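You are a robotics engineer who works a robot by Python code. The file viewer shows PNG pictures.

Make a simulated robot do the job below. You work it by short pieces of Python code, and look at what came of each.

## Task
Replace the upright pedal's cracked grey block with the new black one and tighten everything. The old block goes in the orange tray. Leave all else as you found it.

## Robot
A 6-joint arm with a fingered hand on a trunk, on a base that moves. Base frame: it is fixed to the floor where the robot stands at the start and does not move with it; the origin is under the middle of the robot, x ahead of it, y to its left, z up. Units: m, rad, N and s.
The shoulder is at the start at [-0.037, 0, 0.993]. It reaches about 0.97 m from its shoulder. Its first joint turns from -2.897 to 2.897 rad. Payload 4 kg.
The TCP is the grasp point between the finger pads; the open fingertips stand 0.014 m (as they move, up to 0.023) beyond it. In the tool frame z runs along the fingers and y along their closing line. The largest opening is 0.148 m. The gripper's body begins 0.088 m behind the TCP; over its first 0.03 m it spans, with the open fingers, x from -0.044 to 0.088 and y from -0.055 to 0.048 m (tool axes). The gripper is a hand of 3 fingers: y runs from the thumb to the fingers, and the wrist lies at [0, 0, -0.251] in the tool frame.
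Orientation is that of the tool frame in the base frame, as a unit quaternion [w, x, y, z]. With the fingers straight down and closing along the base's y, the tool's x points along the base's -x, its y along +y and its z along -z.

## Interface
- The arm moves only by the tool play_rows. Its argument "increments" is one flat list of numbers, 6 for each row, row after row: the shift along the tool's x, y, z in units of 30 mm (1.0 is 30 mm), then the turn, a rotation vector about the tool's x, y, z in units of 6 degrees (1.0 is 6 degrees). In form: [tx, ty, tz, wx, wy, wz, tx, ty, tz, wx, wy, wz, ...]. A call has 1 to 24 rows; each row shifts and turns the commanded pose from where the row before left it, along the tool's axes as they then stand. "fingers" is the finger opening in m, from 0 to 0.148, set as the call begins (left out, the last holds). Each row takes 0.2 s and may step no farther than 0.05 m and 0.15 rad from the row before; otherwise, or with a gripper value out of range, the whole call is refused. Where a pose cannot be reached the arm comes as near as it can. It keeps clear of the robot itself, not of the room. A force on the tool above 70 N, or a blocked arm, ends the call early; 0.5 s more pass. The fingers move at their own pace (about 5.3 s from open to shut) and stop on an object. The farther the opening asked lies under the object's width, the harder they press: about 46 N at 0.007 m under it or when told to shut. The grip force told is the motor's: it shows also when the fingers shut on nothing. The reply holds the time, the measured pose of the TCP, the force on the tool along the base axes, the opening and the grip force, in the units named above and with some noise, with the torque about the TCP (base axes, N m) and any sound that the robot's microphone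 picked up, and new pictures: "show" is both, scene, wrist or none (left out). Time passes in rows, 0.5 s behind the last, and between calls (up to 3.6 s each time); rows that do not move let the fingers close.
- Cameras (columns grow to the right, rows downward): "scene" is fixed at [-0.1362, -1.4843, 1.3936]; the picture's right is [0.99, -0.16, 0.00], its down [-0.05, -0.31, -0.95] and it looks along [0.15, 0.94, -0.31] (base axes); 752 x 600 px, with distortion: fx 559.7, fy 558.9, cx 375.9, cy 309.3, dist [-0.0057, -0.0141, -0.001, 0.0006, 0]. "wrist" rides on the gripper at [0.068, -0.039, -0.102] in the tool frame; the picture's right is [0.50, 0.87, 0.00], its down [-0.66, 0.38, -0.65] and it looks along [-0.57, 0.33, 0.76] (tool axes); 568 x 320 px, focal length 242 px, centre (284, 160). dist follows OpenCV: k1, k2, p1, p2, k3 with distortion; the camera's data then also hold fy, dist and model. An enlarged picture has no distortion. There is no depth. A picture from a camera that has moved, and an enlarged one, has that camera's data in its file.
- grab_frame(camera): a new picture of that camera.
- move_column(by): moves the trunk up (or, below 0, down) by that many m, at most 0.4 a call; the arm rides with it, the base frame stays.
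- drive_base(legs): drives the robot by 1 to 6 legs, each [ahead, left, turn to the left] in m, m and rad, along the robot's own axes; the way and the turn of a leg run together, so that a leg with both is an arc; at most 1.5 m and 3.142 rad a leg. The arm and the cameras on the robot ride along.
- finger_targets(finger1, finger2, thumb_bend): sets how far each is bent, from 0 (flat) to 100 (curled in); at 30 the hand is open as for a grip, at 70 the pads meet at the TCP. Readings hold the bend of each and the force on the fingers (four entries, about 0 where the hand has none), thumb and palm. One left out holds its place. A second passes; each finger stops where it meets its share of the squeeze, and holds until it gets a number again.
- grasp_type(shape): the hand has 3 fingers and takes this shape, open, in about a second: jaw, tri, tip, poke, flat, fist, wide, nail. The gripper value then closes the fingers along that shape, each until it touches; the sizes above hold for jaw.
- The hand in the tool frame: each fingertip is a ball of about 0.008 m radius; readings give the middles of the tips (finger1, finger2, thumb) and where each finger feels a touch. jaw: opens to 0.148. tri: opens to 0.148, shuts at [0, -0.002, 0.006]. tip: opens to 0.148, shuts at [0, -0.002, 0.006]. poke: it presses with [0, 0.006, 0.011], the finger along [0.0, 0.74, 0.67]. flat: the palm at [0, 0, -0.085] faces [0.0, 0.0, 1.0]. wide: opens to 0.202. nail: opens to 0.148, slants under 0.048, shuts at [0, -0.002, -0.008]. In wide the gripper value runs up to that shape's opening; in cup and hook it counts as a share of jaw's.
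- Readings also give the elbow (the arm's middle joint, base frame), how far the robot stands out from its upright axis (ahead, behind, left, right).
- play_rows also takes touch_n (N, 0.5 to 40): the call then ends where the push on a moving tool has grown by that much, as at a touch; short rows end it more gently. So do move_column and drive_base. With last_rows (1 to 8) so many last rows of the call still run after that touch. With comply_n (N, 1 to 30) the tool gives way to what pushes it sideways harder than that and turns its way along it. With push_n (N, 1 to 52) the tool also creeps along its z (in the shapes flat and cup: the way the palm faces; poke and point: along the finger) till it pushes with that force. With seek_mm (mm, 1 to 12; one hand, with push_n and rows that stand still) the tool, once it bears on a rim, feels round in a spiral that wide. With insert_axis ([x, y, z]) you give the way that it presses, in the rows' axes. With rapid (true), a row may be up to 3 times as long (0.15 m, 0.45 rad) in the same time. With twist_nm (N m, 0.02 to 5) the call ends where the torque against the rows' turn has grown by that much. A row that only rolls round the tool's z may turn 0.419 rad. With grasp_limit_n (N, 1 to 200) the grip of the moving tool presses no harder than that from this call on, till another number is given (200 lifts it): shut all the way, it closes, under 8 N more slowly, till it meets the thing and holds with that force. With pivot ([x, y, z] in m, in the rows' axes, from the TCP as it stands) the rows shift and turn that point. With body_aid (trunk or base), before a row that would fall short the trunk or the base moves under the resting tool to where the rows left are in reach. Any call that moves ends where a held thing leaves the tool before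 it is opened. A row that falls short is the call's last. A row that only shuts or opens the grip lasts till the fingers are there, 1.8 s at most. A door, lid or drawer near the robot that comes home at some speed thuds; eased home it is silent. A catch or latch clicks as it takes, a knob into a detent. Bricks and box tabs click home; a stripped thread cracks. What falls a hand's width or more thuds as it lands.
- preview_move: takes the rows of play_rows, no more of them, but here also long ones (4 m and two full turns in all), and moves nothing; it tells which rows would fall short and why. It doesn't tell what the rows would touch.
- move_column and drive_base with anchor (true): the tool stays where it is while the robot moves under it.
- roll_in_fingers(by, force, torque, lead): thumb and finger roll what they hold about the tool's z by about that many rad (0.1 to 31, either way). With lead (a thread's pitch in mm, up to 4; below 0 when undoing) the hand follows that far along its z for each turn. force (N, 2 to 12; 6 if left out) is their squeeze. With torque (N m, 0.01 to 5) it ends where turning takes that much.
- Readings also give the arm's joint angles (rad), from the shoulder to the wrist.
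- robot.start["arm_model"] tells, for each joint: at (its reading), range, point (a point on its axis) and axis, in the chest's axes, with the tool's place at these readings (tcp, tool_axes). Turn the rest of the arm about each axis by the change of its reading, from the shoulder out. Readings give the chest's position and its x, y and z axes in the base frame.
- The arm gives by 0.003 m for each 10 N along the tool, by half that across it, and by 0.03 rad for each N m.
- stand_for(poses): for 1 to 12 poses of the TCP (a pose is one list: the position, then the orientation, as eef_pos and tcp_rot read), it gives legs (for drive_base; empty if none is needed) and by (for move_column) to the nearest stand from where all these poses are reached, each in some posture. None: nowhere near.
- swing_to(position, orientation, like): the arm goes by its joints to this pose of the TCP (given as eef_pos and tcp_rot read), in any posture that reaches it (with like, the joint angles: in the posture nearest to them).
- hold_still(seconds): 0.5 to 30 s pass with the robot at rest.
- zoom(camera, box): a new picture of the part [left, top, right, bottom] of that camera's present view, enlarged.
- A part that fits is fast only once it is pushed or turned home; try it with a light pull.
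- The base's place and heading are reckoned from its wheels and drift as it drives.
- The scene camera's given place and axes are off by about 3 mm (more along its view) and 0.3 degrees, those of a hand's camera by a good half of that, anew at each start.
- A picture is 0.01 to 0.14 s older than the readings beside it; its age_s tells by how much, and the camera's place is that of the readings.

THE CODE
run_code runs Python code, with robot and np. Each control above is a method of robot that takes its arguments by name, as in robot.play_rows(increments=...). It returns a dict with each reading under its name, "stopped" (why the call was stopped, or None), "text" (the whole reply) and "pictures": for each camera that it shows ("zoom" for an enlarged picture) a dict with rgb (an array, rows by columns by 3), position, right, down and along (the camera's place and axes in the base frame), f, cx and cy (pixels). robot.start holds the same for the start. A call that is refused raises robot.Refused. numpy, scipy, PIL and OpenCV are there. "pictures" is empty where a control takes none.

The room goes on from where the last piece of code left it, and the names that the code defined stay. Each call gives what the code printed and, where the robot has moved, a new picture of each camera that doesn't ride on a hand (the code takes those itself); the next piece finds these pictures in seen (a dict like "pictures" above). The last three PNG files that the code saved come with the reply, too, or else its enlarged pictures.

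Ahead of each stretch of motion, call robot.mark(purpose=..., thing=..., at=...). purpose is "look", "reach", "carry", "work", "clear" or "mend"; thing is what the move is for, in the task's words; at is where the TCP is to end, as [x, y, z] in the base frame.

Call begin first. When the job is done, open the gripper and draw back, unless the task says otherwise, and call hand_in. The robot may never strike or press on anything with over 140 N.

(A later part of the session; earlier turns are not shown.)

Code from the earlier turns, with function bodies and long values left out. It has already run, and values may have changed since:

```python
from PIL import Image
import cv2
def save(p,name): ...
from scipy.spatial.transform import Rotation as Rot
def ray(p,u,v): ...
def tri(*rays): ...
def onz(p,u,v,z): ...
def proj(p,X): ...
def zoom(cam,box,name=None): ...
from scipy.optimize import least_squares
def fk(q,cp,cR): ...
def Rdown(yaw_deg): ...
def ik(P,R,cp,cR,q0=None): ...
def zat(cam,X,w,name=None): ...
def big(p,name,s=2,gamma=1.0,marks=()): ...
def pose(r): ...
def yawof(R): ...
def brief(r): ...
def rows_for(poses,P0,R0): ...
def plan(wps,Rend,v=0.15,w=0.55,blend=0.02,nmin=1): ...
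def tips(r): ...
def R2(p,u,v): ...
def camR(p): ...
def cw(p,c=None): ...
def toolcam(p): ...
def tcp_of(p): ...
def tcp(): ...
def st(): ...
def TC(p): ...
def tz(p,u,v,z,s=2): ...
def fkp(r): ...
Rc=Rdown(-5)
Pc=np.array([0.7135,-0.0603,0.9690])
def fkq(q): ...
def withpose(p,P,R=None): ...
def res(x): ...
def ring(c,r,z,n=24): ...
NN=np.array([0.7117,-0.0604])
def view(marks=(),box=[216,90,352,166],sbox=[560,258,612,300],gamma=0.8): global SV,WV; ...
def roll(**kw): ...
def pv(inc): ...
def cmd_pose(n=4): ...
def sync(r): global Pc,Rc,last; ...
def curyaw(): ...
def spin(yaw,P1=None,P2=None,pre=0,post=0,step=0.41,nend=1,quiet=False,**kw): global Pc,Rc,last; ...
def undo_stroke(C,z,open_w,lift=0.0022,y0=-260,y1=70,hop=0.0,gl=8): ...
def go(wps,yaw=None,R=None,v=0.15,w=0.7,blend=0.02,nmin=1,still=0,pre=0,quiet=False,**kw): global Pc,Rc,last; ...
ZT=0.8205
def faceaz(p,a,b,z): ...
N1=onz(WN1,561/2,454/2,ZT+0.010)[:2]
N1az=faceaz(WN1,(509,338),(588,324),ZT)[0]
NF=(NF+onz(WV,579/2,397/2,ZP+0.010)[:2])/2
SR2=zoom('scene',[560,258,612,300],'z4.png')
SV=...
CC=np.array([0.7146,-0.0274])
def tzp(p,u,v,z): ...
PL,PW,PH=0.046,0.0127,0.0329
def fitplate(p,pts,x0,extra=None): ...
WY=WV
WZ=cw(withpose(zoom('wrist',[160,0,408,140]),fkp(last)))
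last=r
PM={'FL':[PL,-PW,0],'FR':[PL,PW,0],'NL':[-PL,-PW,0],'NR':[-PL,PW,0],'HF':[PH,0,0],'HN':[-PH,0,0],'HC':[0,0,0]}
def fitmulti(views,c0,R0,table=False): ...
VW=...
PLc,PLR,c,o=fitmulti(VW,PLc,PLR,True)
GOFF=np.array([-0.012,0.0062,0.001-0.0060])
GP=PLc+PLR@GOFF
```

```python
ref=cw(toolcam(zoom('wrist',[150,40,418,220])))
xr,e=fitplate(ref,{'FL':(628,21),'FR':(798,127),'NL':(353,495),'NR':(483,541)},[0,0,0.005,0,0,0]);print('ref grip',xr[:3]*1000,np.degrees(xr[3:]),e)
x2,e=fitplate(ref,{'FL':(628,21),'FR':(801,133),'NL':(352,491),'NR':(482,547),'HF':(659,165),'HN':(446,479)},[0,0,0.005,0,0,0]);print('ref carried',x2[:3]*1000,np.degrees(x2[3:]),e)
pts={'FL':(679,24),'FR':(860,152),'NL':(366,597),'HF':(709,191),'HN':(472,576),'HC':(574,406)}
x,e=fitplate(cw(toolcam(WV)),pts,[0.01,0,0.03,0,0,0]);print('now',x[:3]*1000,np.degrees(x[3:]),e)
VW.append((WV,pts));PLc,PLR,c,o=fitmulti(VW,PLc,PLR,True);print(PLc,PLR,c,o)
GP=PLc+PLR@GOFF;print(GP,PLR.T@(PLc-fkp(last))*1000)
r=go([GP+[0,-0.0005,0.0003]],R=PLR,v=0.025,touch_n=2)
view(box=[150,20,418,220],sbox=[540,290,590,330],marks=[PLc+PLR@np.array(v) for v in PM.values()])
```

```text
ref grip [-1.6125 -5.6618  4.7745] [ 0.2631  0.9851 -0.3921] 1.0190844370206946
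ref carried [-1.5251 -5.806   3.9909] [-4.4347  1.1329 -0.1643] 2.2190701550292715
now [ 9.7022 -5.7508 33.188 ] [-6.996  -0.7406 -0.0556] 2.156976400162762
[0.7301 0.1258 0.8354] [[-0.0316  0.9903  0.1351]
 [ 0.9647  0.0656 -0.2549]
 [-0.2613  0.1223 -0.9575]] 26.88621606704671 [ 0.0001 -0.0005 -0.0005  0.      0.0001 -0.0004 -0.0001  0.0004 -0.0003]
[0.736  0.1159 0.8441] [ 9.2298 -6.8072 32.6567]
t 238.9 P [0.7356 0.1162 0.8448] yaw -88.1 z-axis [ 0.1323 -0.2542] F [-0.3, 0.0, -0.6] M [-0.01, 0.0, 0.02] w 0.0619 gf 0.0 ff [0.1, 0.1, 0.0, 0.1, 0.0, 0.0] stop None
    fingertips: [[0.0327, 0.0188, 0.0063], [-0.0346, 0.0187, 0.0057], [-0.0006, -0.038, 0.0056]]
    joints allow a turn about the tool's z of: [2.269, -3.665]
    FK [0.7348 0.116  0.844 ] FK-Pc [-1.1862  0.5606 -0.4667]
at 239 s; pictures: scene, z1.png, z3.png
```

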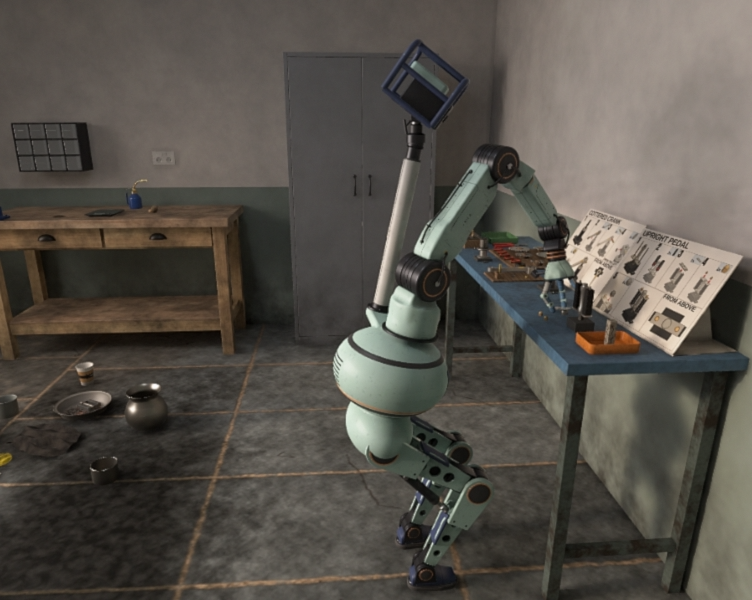

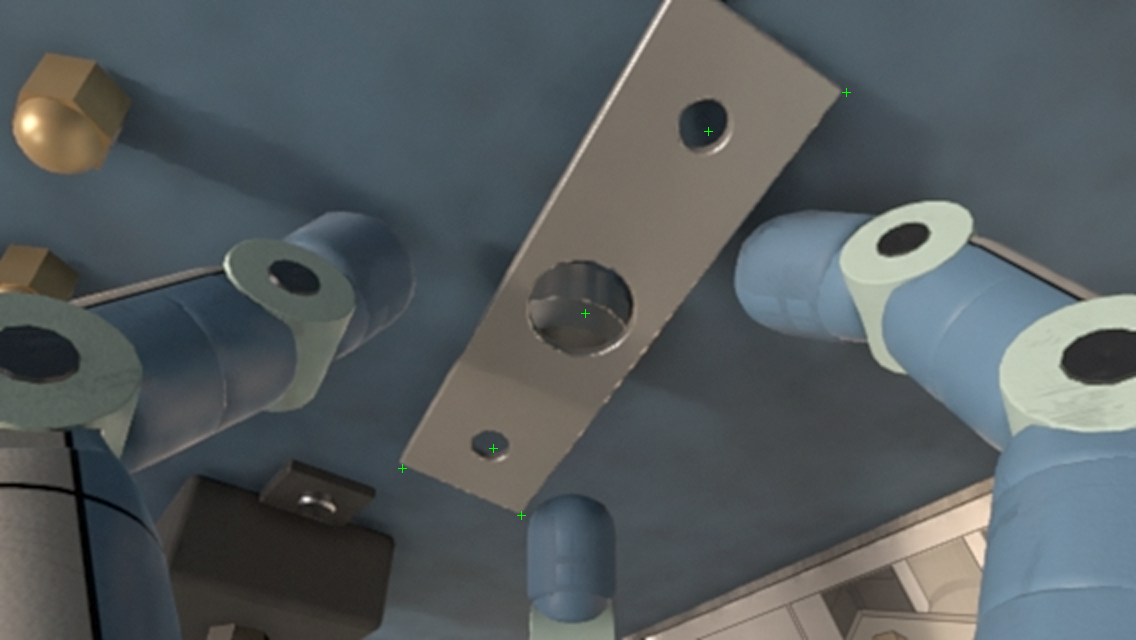

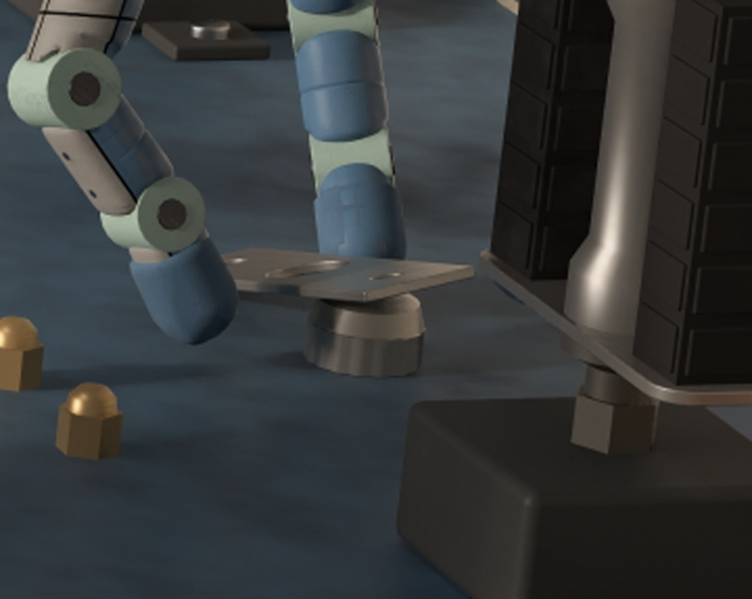

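```python
WQ=zoom('wrist',[130,20,438,200]);big(WQ,'z1.png',s=3)
pts={'FR':(841,91),'NL':(400,461),'NR':(518,513),'HF':(706,125),'HN':(490,445),'HC':(580,308)}
x,e=fitplate(cw(toolcam(WV)),pts,[0.01,0,0.005,0,0,0]);print('now',x[:3]*1000,np.degrees(x[3:]),e)
for z in [0.004,0.005,0.006]:
    a={k:tzp(WV,*uv,z)*1000 for k,uv in pts.items()};print(z,a['HC'],np.linalg.norm(a['HF']-a['HN']),np.linalg.norm(a['NL']-a['NR']))
```

```text
now [11.7682 -5.4628  6.3818] [-3.1347 -0.7157  0.431 ] 1.7370295906631554
0.004 [12.8525 -6.4595  4.    ] 65.35672243689801 25.334829509846617
0.005 [12.3471 -6.148   5.    ] 65.96831719724659 25.57190763134371
0.006 [11.8417 -5.8365  6.    ] 66.5799119575952 25.80898575284081
at 239 s; pictures: z1.png
```

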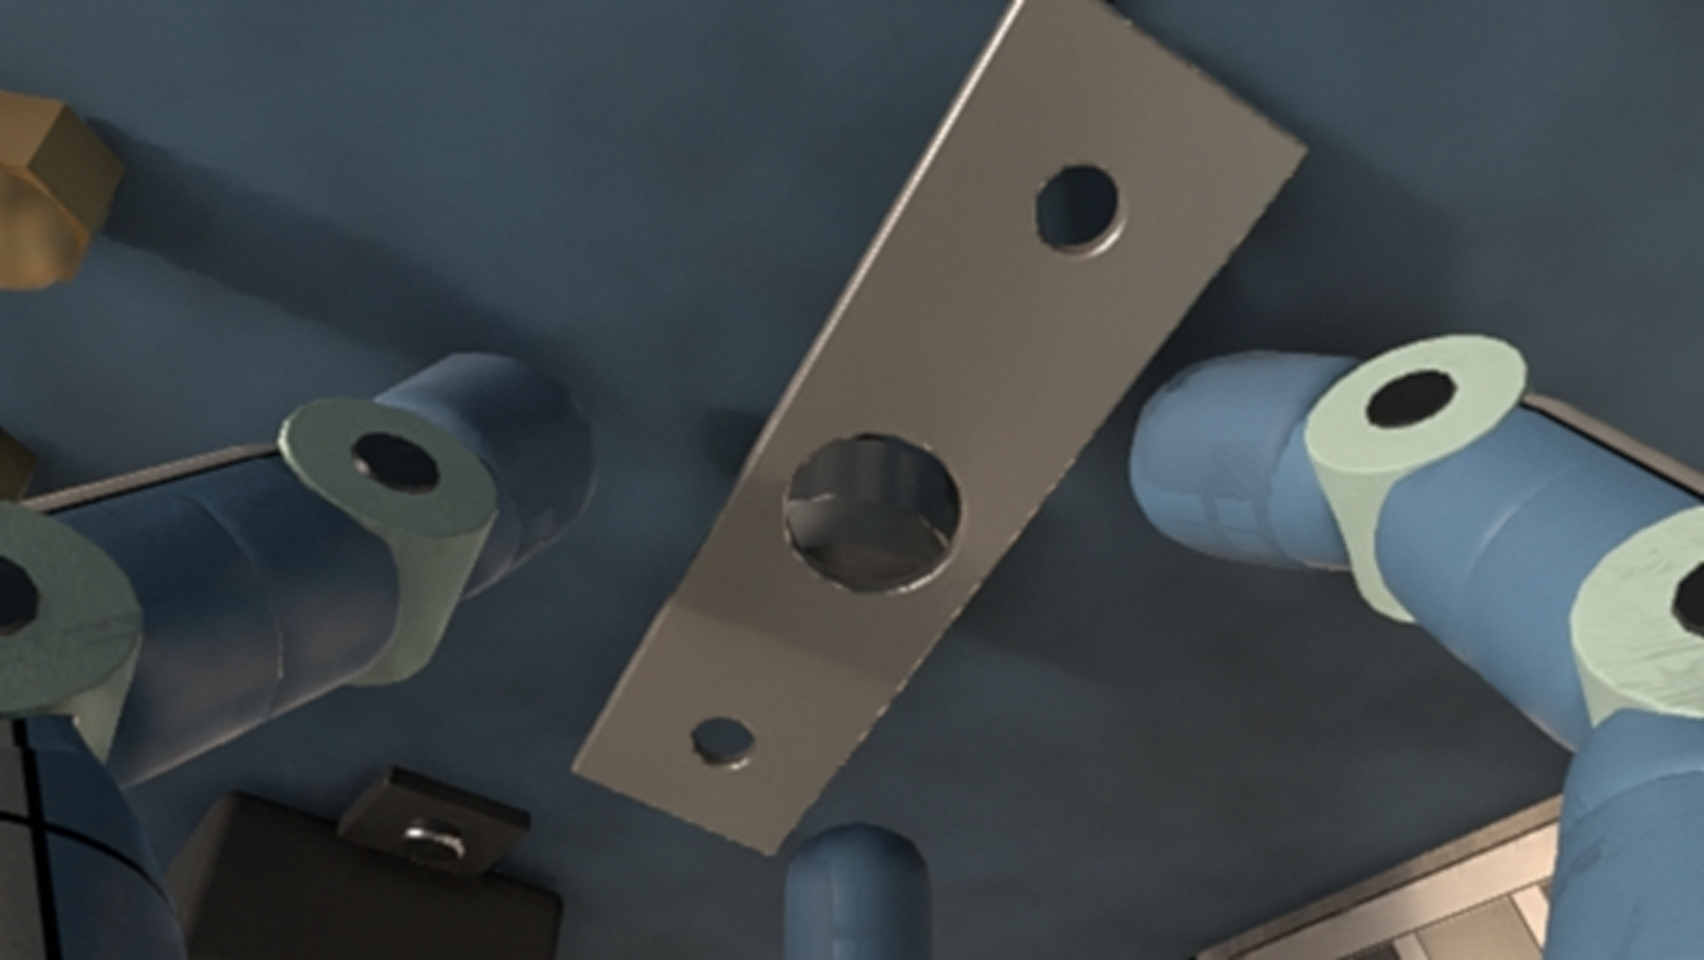

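```python
r=go([Pc+Rc@[0,0.0005,0.0002]],R=Rc,fingers=0.029,grasp_limit_n=4,still=6)
view(box=[150,20,418,220],sbox=[540,290,590,330])
```

```text
t 240.9 P [0.7367 0.1147 0.8454] yaw -88.1 z-axis [ 0.1323 -0.2542] F [-0.5, -0.3, -0.8] M [0.05, 0.02, -0.01] w 0.0375 gf 4.5 ff [1.7, 1.7, 0.1, 0.0, 3.4, 0.0] stop None
    mean force: [-0.24, 0.18, 0.04]
    fingertips: [[0.0206, 0.0132, 0.0052], [-0.0211, 0.0127, 0.0051], [-0.0006, -0.0256, 0.0047]]
    touch: [[0.0215, 0.005, 0.0055], [-0.0208, 0.0073, 0.0047], [-0.0002, -0.0201, 0.0049]]
    joints allow a turn about the tool's z of: [2.269, -3.665]
    FK [0.7361 0.1156 0.8435] FK-Pc [-0.3564  0.2014 -0.8189]
at 241 s; pictures: scene, z1.png, z3.png
```

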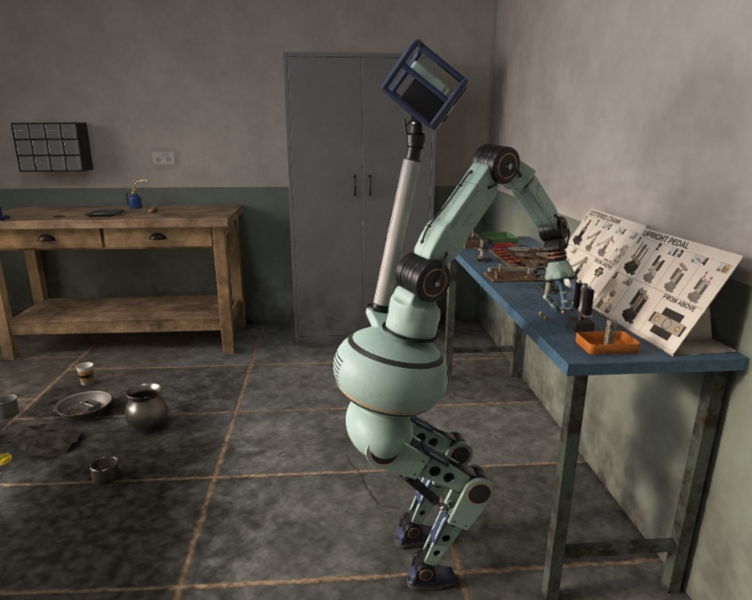

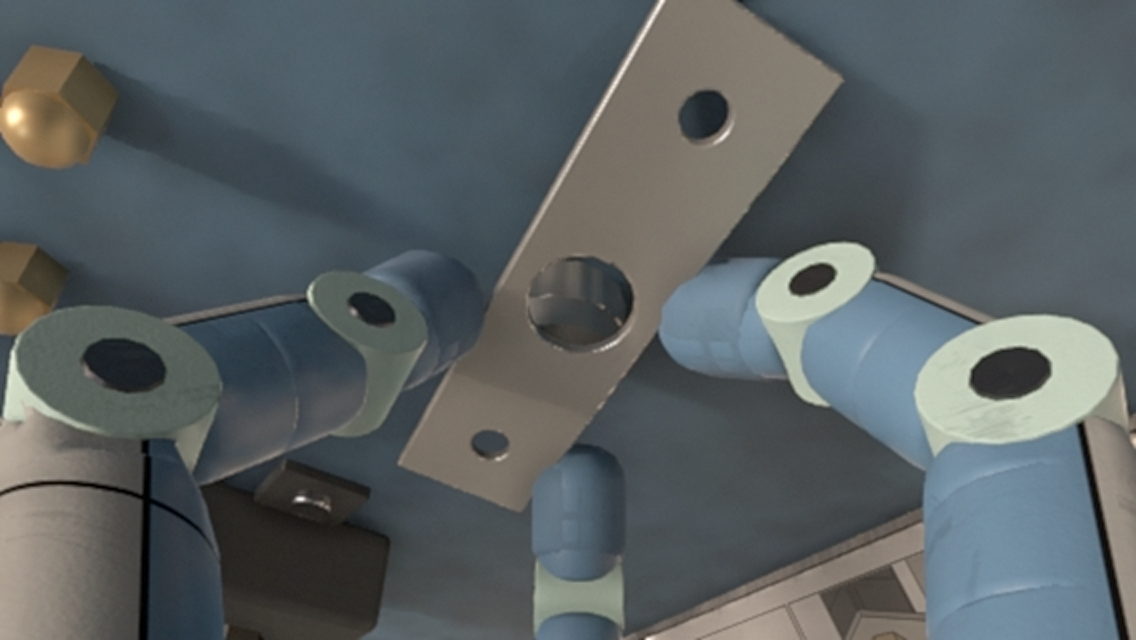

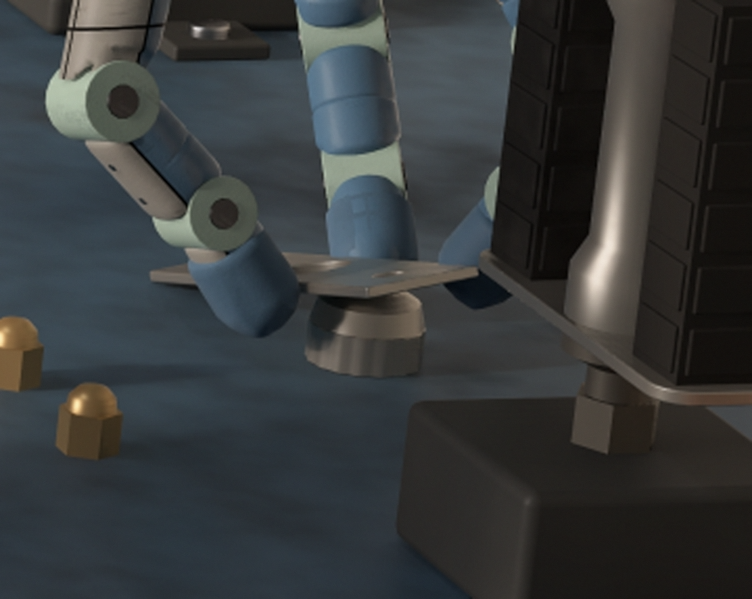

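```python
h=tzp(WV,580,303,0.0045);print(h)
Rv=Rdown(-95.06);T=CC-(Rv@h)[:2]
robot.mark(purpose='carry',thing="end plate",at=[*T,0.96])
Rm=Rc@Rot.from_rotvec(0.25*Rot.from_matrix(Rc.T@Rv).as_rotvec()).as_matrix()
r=go([Pc+[0,0.002,0.028]],R=Rm,v=0.035)
view(box=[150,10,418,200],sbox=[535,280,595,330])
WCP2=WV
```

```text
[ 0.0134 -0.0068  0.0045]
t 242.6 P [0.7368 0.1169 0.8718] yaw -89.6 z-axis [ 0.0986 -0.1919] F [-0.1, 0.6, -0.5] M [0.01, -0.01, -0.03] w 0.0383 gf 4.4 ff [2.1, 2.1, 0.0, 0.0, 4.0, 0.1] stop None
    fingertips: [[0.0213, 0.012, 0.0051], [-0.0214, 0.0112, 0.0046], [-0.0008, -0.0259, 0.0059]]
    touch: [[0.0209, 0.0046, 0.0047], [-0.0208, 0.0058, 0.0058], [0.0, -0.0198, 0.0048]]
    joints allow a turn about the tool's z of: [2.443, -3.491]
    FK [0.7371 0.1182 0.8718] FK-Pc [ 0.6539  0.8146 -0.4917]
at 243 s; pictures: scene, z1.png, z3.png
```

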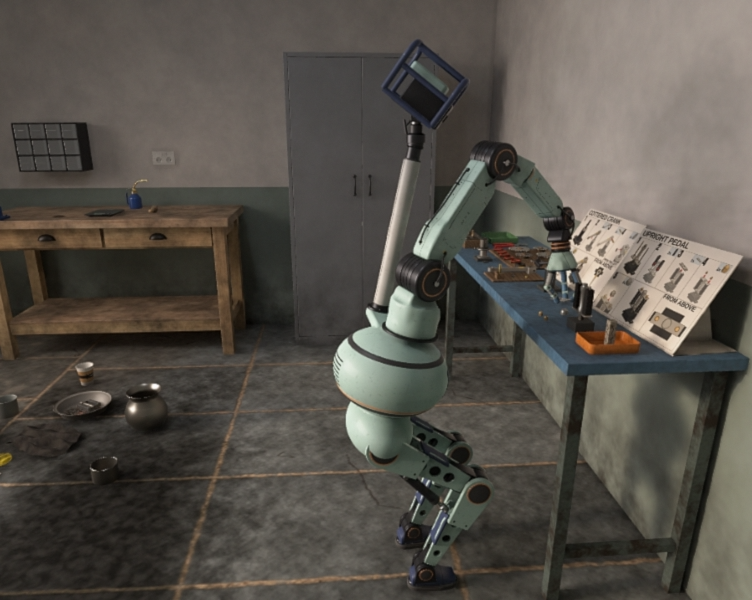

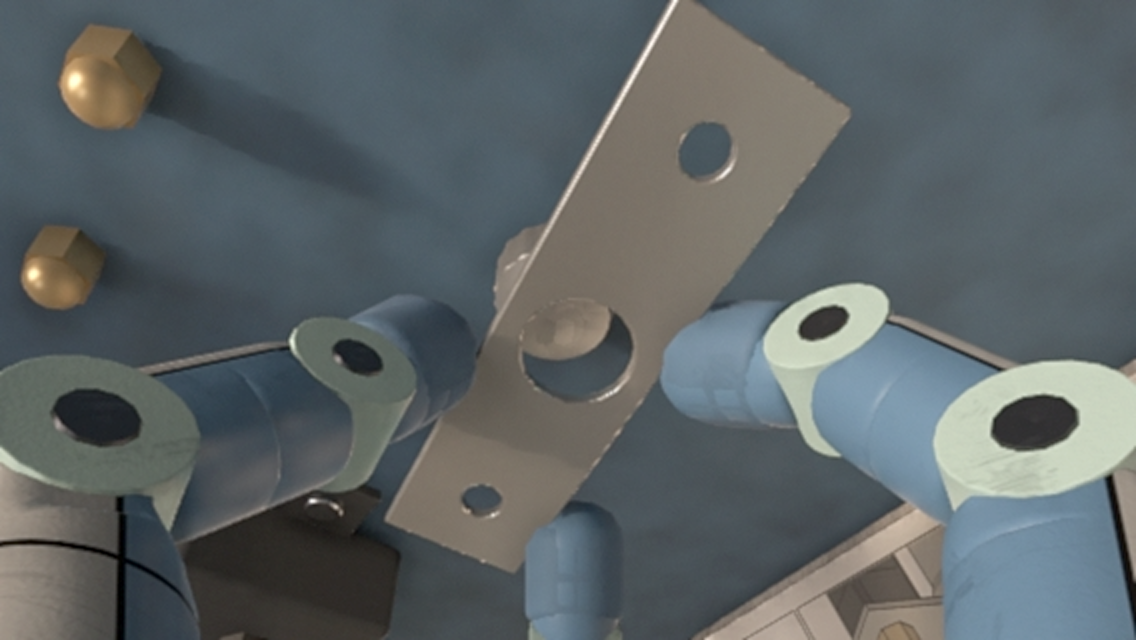

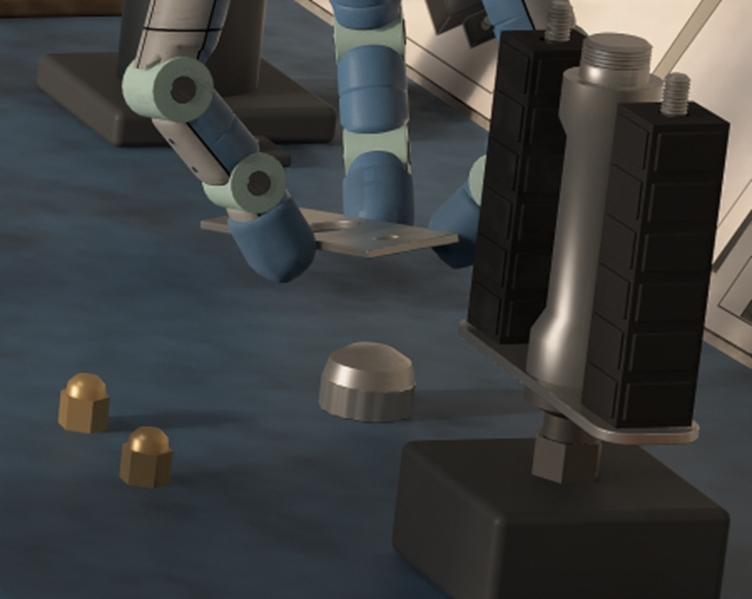

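```python
hf,hn=tzp(WV,708,151,0.0045),tzp(WV,481,500,0.0045);print(hf,hn,np.linalg.norm(hf-hn));h=(hf+hn)/2
dy=np.degrees(np.arctan2((hf-hn)[1],(hf-hn)[0]));print(h,dy)
Rv=Rdown(-95.06+dy);T=CC-(Rv@h)[:2]
r=go([[Pc[0],Pc[1],0.992],[*T,0.992],[*T,0.9735]],R=Rv,blend=0.05,v=0.11)
view(box=[170,10,398,190],sbox=[565,262,611,299])
WP1=cw(withpose(zoom('wrist',[270,25,370,81]),fkp(last)));big(WP1,'z2.png')
```

```text
[ 0.0465 -0.0075  0.0045] [-0.0203 -0.007   0.0045] 0.06674700786049145
[ 0.0131 -0.0072  0.0045] -0.4588921602636121
t 246.4 P [ 0.719  -0.0417  0.9735] yaw -95.3 z-axis [0.0015 0.0013] F [-0.3, 0.2, 0.1] M [-0.01, 0.0, 0.02] w 0.0383 gf 3.4 ff [2.0, 2.1, 0.1, 0.1, 4.2, 0.0] stop None
    fingertips: [[0.0213, 0.012, 0.0051], [-0.0214, 0.0112, 0.0046], [-0.0008, -0.0259, 0.0059]]
    touch: [[0.0205, 0.0042, 0.0046], [-0.021, 0.0067, 0.0044], [-0.0001, -0.0196, 0.0043]]
    joints allow a turn about the tool's z of: [2.967, -2.967]
    FK [ 0.7198 -0.0409  0.9719] FK-Pc [-0.7944  0.1997 -1.6345]
at 246 s; pictures: scene, z1.png, z3.png, z2.png
```

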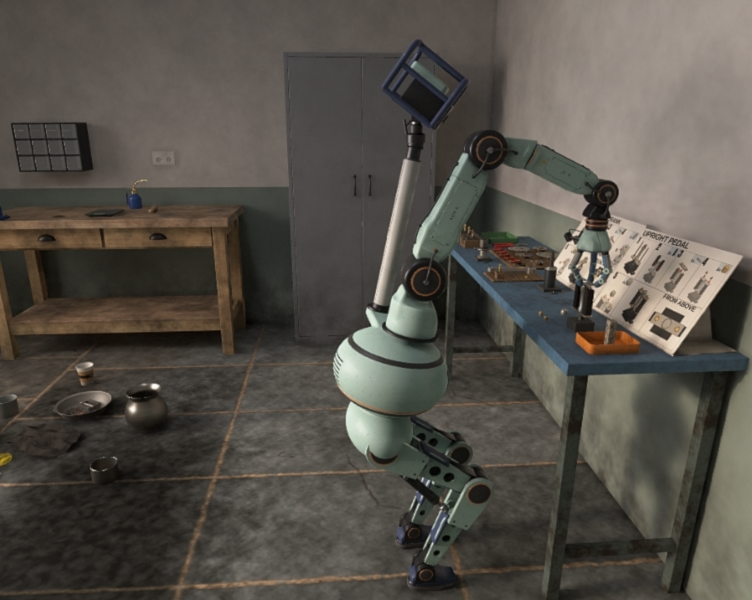

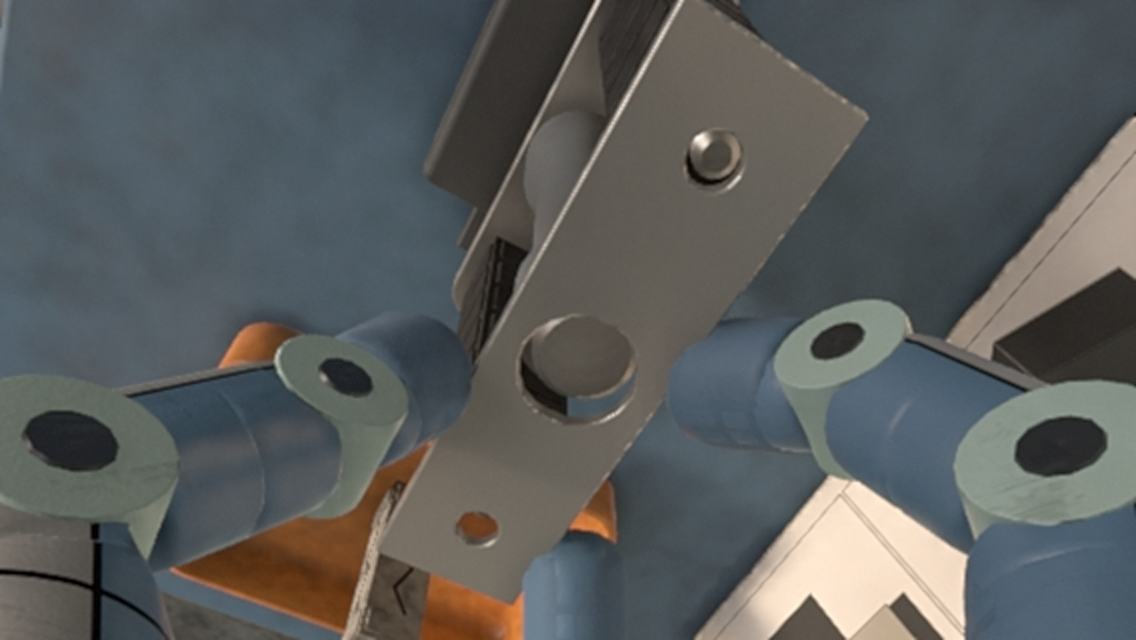

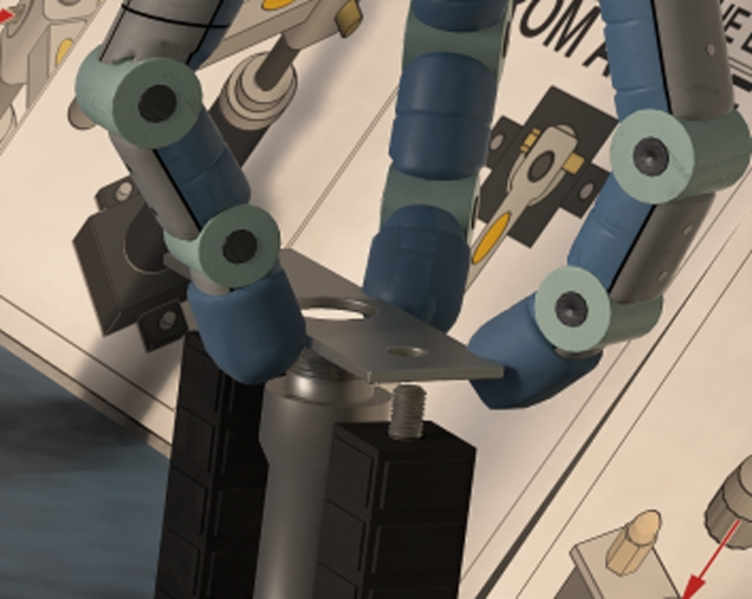

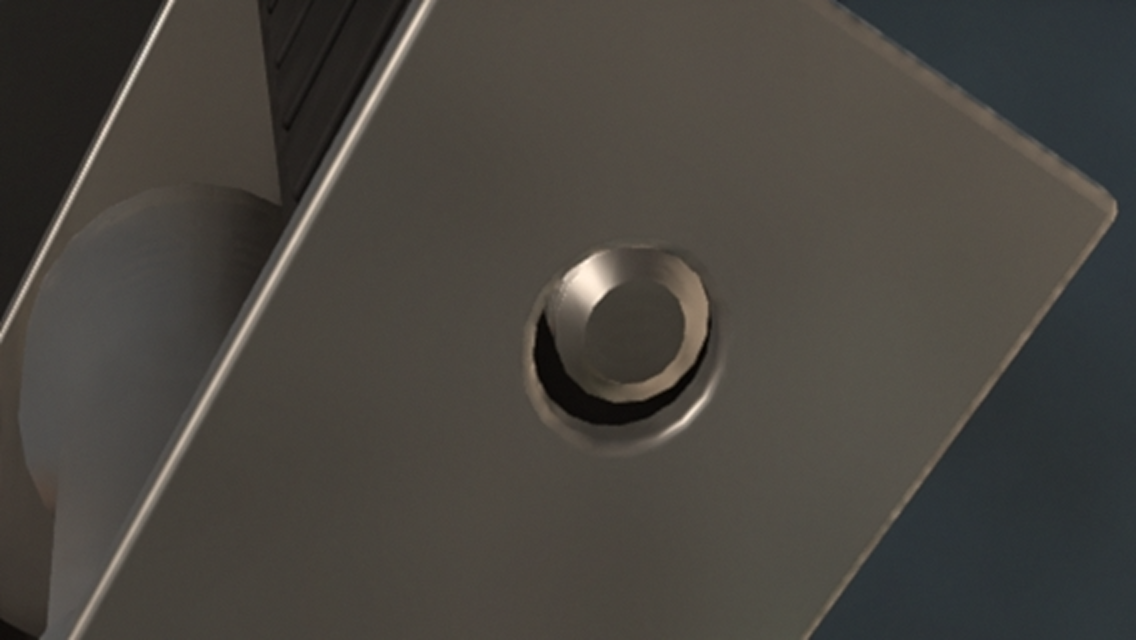

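```python
for zp_ in [0.967,0.968,0.969]:
    a=onz(WP1,625/2,347/2,zp_);b_=onz(WP1,635/2,331/2,0.962)
    c_=onz(WV,576/2,369/2,zp_);s_=onz(WV,581/2,349/2,0.961);n_=onz(WV,476/2,528/2,zp_)
    print(zp_,'far',(b_-a)[:2]*1000,'mid',(s_-c_)[:2]*1000,'spacing',np.linalg.norm(a-n_),'az',np.degrees(np.arctan2(*(a-n_)[[1,0]])),b_[:2]-NF,s_[:2]-CC)
```

```text
0.967 far [ 1.4488 -0.3982] mid [0.77   0.2222] spacing 0.06664368670179256 az 85.14074665761562 [0.0008 0.0002] [-0.0004  0.0006]
0.968 far [ 1.7295 -0.6152] mid [ 1.0213 -0.2975] spacing 0.06602605225778062 az 85.14074665761561 [0.0008 0.0002] [-0.0004  0.0006]
0.969 far [ 2.0102 -0.8321] mid [ 1.2727 -0.8171] spacing 0.06540841781376869 az 85.1407466576156 [0.0008 0.0002] [-0.0004  0.0006]
at 246 s; pictures: none, as the robot has not moved
```

```python
p1=Pc+[0.0011,-0.0004,-0.0015];y=curyaw()-0.45
r=go([p1,p1+[0,0,-0.0115]],yaw=y,v=0.008,blend=0.001,touch_n=1.5)
view(box=[170,10,398,190],sbox=[565,262,611,299])
```

```text
t 248.8 P [ 0.7232 -0.0397  0.9608] yaw -95.8 z-axis [0.0001 0.0028] F [-1.0, -0.5, 0.0] M [-0.02, 0.02, 0.02] w 0.0384 gf 4.1 ff [1.8, 1.9, 0.0, 0.0, 4.3, 0.1] stop None
    fingertips: [[0.0213, 0.012, 0.0051], [-0.0214, 0.0112, 0.0046], [0.0004, -0.0278, 0.0058]]
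    touch: [[0.0211, 0.0043, 0.0049], [-0.0211, 0.006, 0.0056], [-0.0004, -0.021, 0.0051]]
    joints allow a turn about the tool's z of: [2.967, -2.967]
    FK [ 0.7218 -0.0401  0.9605] FK-Pc [ 0.1502  1.4054 -0.0306]
at 249 s; pictures: scene, z1.png, z3.png
```

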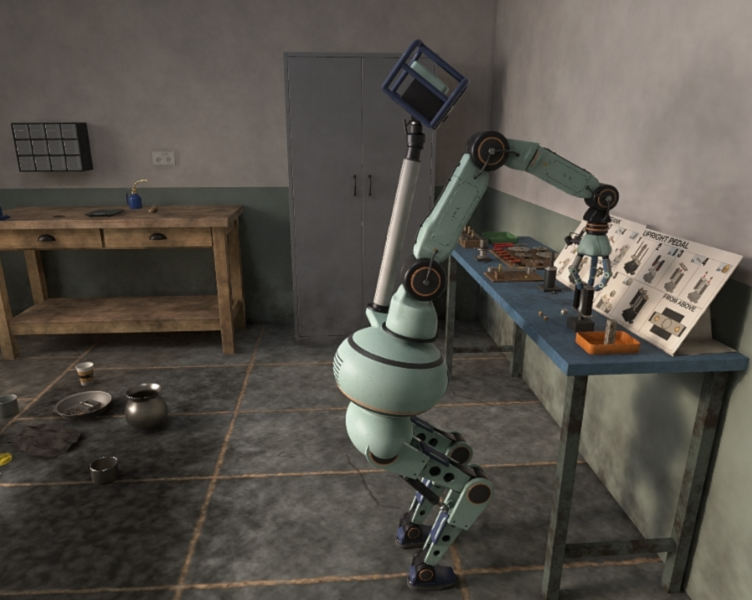

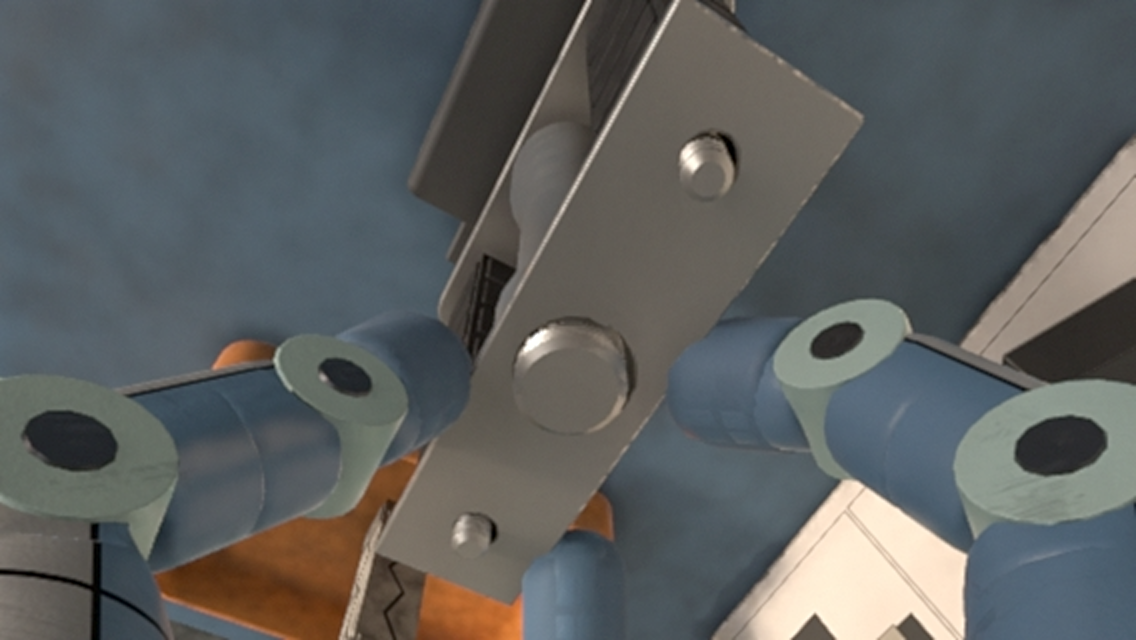

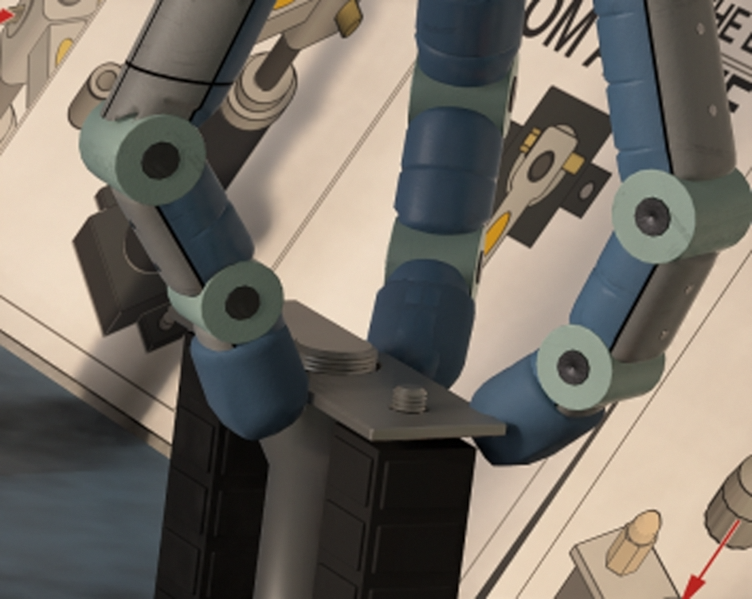

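```python
r=go([Pc+[-0.0005,-0.0005,-0.0026]],v=0.01,quiet=True)
robot.mark(purpose='clear',thing="end plate",at=[Pc[0],Pc[1],0.99])
go([[Pc[0]+0.001,Pc[1],0.99]],pre=4,v=0.07,fingers=0.064,quiet=True)
view(box=[184,10,384,150],sbox=[565,262,611,299]);big(WV,'z2.png');save(SV,'z4.png')
robot.mark(purpose='reach',thing="near cap nut",at=[*N1,0.8352])
y1=(N1az+90)%60
go([[0.652,0.06,0.99],[*N1,0.85]],yaw=y1,blend=0.06,v=0.14,fingers=0.021)
view(box=[216,70,352,146],sbox=None,marks=ring(N1,0.0052,ZT+0.010,12))
```

```text
t 256.3 P [0.6516 0.0646 0.8501] yaw 26.0 z-axis [-0.0028  0.0034] F [0.5, 0.4, 0.6] M [0.03, 0.0, -0.01] w 0.021 gf 0.1 ff [0.0, 0.1, 0.0, 0.0, 0.0, 0.0] stop None
    fingertips: [[0.0162, 0.009, 0.0067], [-0.0167, 0.0089, 0.0064], [0.0002, -0.0195, 0.006]]
    joints allow a turn about the tool's z of: [4.712, -1.047]
    FK [0.6516 0.0654 0.8494] FK-Pc [ 1.0905 -0.0713 -0.639 ]
at 256 s; pictures: scene, z2.png, z4.png, z1.png
```

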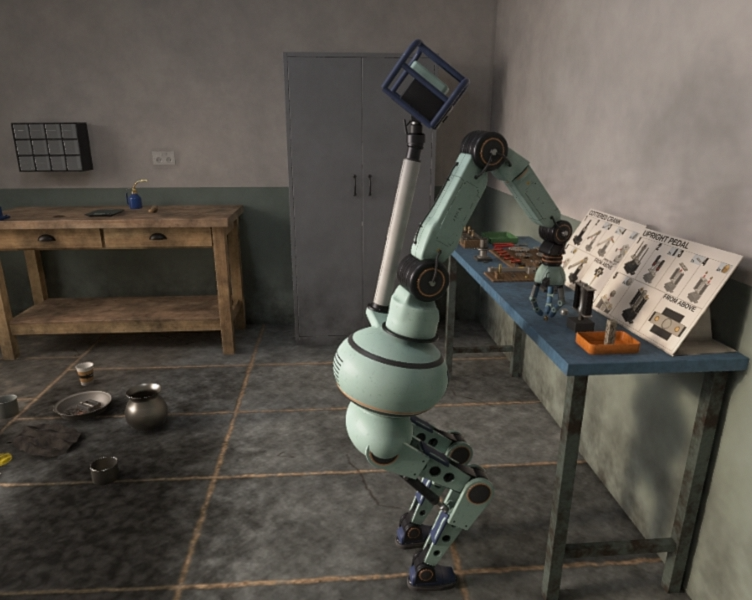

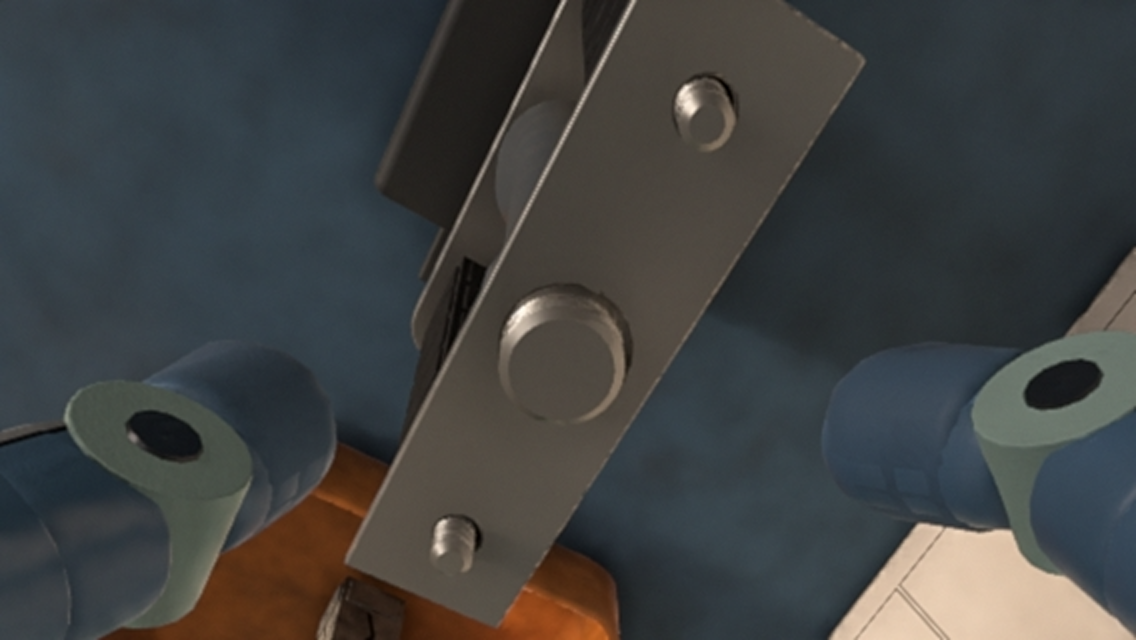

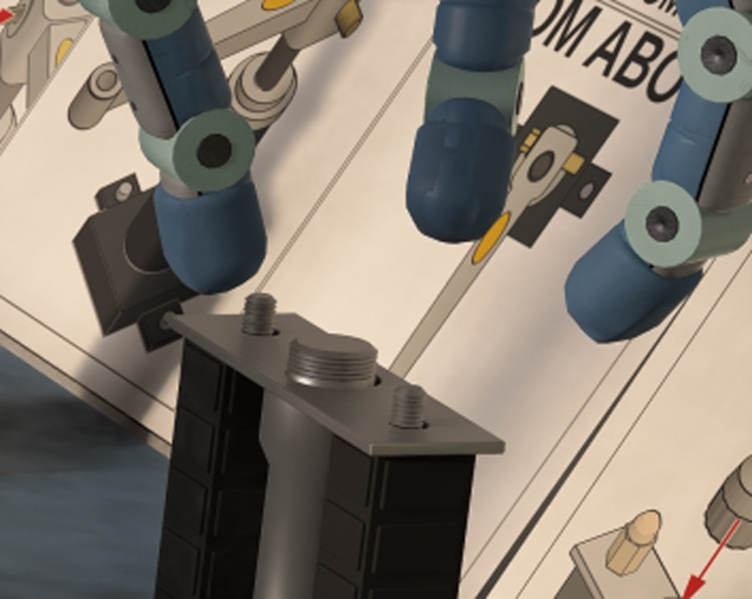

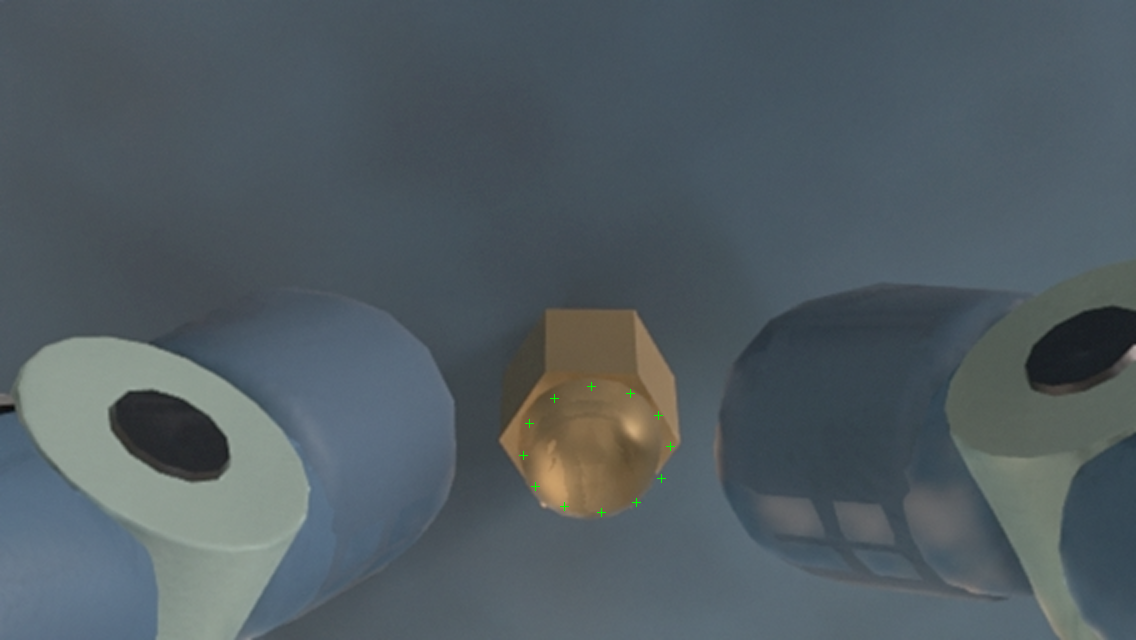

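```python
SN=zoom('scene',[560,258,612,300])
def crop(p,b=(180,290,560,520),s=2,g=0.7):
    im=(np.asarray(p['rgb'])[b[1]:b[3],b[0]:b[2]]/255.)**g*255
    return cv2.resize(im.astype(np.uint8),None,fx=s,fy=s,interpolation=cv2.INTER_CUBIC)
Image.fromarray(np.hstack([crop(SR2),crop(SN)])).save('c.png')
```

```text
at 256 s; pictures: c.png
```

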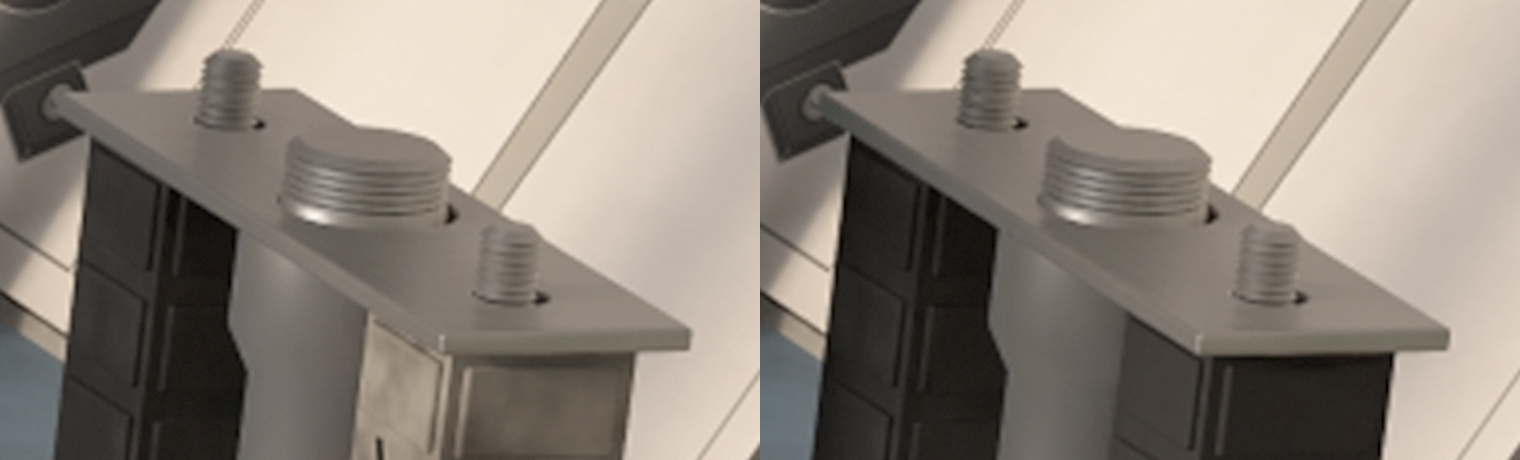

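```python
n=onz(WV,590/2,447/2,ZT+0.010)[:2];print(n,N1)
G=(n+N1)/2-[0.0005,0]
r=go([[*G,0.8335]],v=0.016,touch_n=2.5,fingers=0.018)
view(box=[216,90,352,166],sbox=None);big(WV,'z2.png')
r=robot.play_rows(increments=[0.0]*6*2,fingers=0.0,grasp_limit_n=7);last=r;brief(r)
view(box=[216,90,352,166],sbox=[515,290,575,338])
```

```text
[0.6507 0.0649] [0.6505 0.0654]
t 258.3 P [0.6491 0.0666 0.8347] yaw 25.9 z-axis [-0.0028  0.0034] F [-0.2, -0.7, 0.2] M [0.02, -0.02, -0.02] w 0.0171 gf 0.1 ff [0.0, 0.2, 0.1, 0.0, 0.2, 0.0] stop stopped in row 7: the force on the tool changed by as much as was asked; the commanded pose now lies on the row's line, as far along as the tool got
    fingertips: [[0.0144, 0.0074, 0.0052], [-0.0134, 0.0088, 0.0062], [-0.0003, -0.0169, 0.0056]]
    joints allow a turn about the tool's z of: [4.712, -1.047]
    stopped in row 7: the force on the tool changed by as much as was asked; the commanded pose now lies on the row's line, as far along as the tool got
    FK [0.6501 0.0664 0.835 ] FK-Pc [-0.3076  0.9962  0.2026]
t 259.7 P [0.6494 0.0664 0.8346] yaw 25.9 z-axis [-0.0028  0.0034] F [-0.7, -0.2, 0.7] M [0.02, -0.01, -0.01] w 0.0075 gf 6.8 ff [6.1, 6.1, 0.0, 0.1, 5.9, 0.1] stop None
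    mean force: [-0.02, 0.08, 0.67]
    fingertips: [[0.0095, 0.0052, 0.0066], [-0.0088, 0.0041, 0.0064], [-0.0003, -0.0107, 0.0055]]
    touch: [[0.0056, 0.0027, 0.0058], [-0.0036, 0.0032, 0.0064], [0.0008, -0.0059, 0.0057]]
    joints allow a turn about the tool's z of: [4.712, -1.047]
at 260 s; pictures: scene, z2.png, z1.png, z3.png
```

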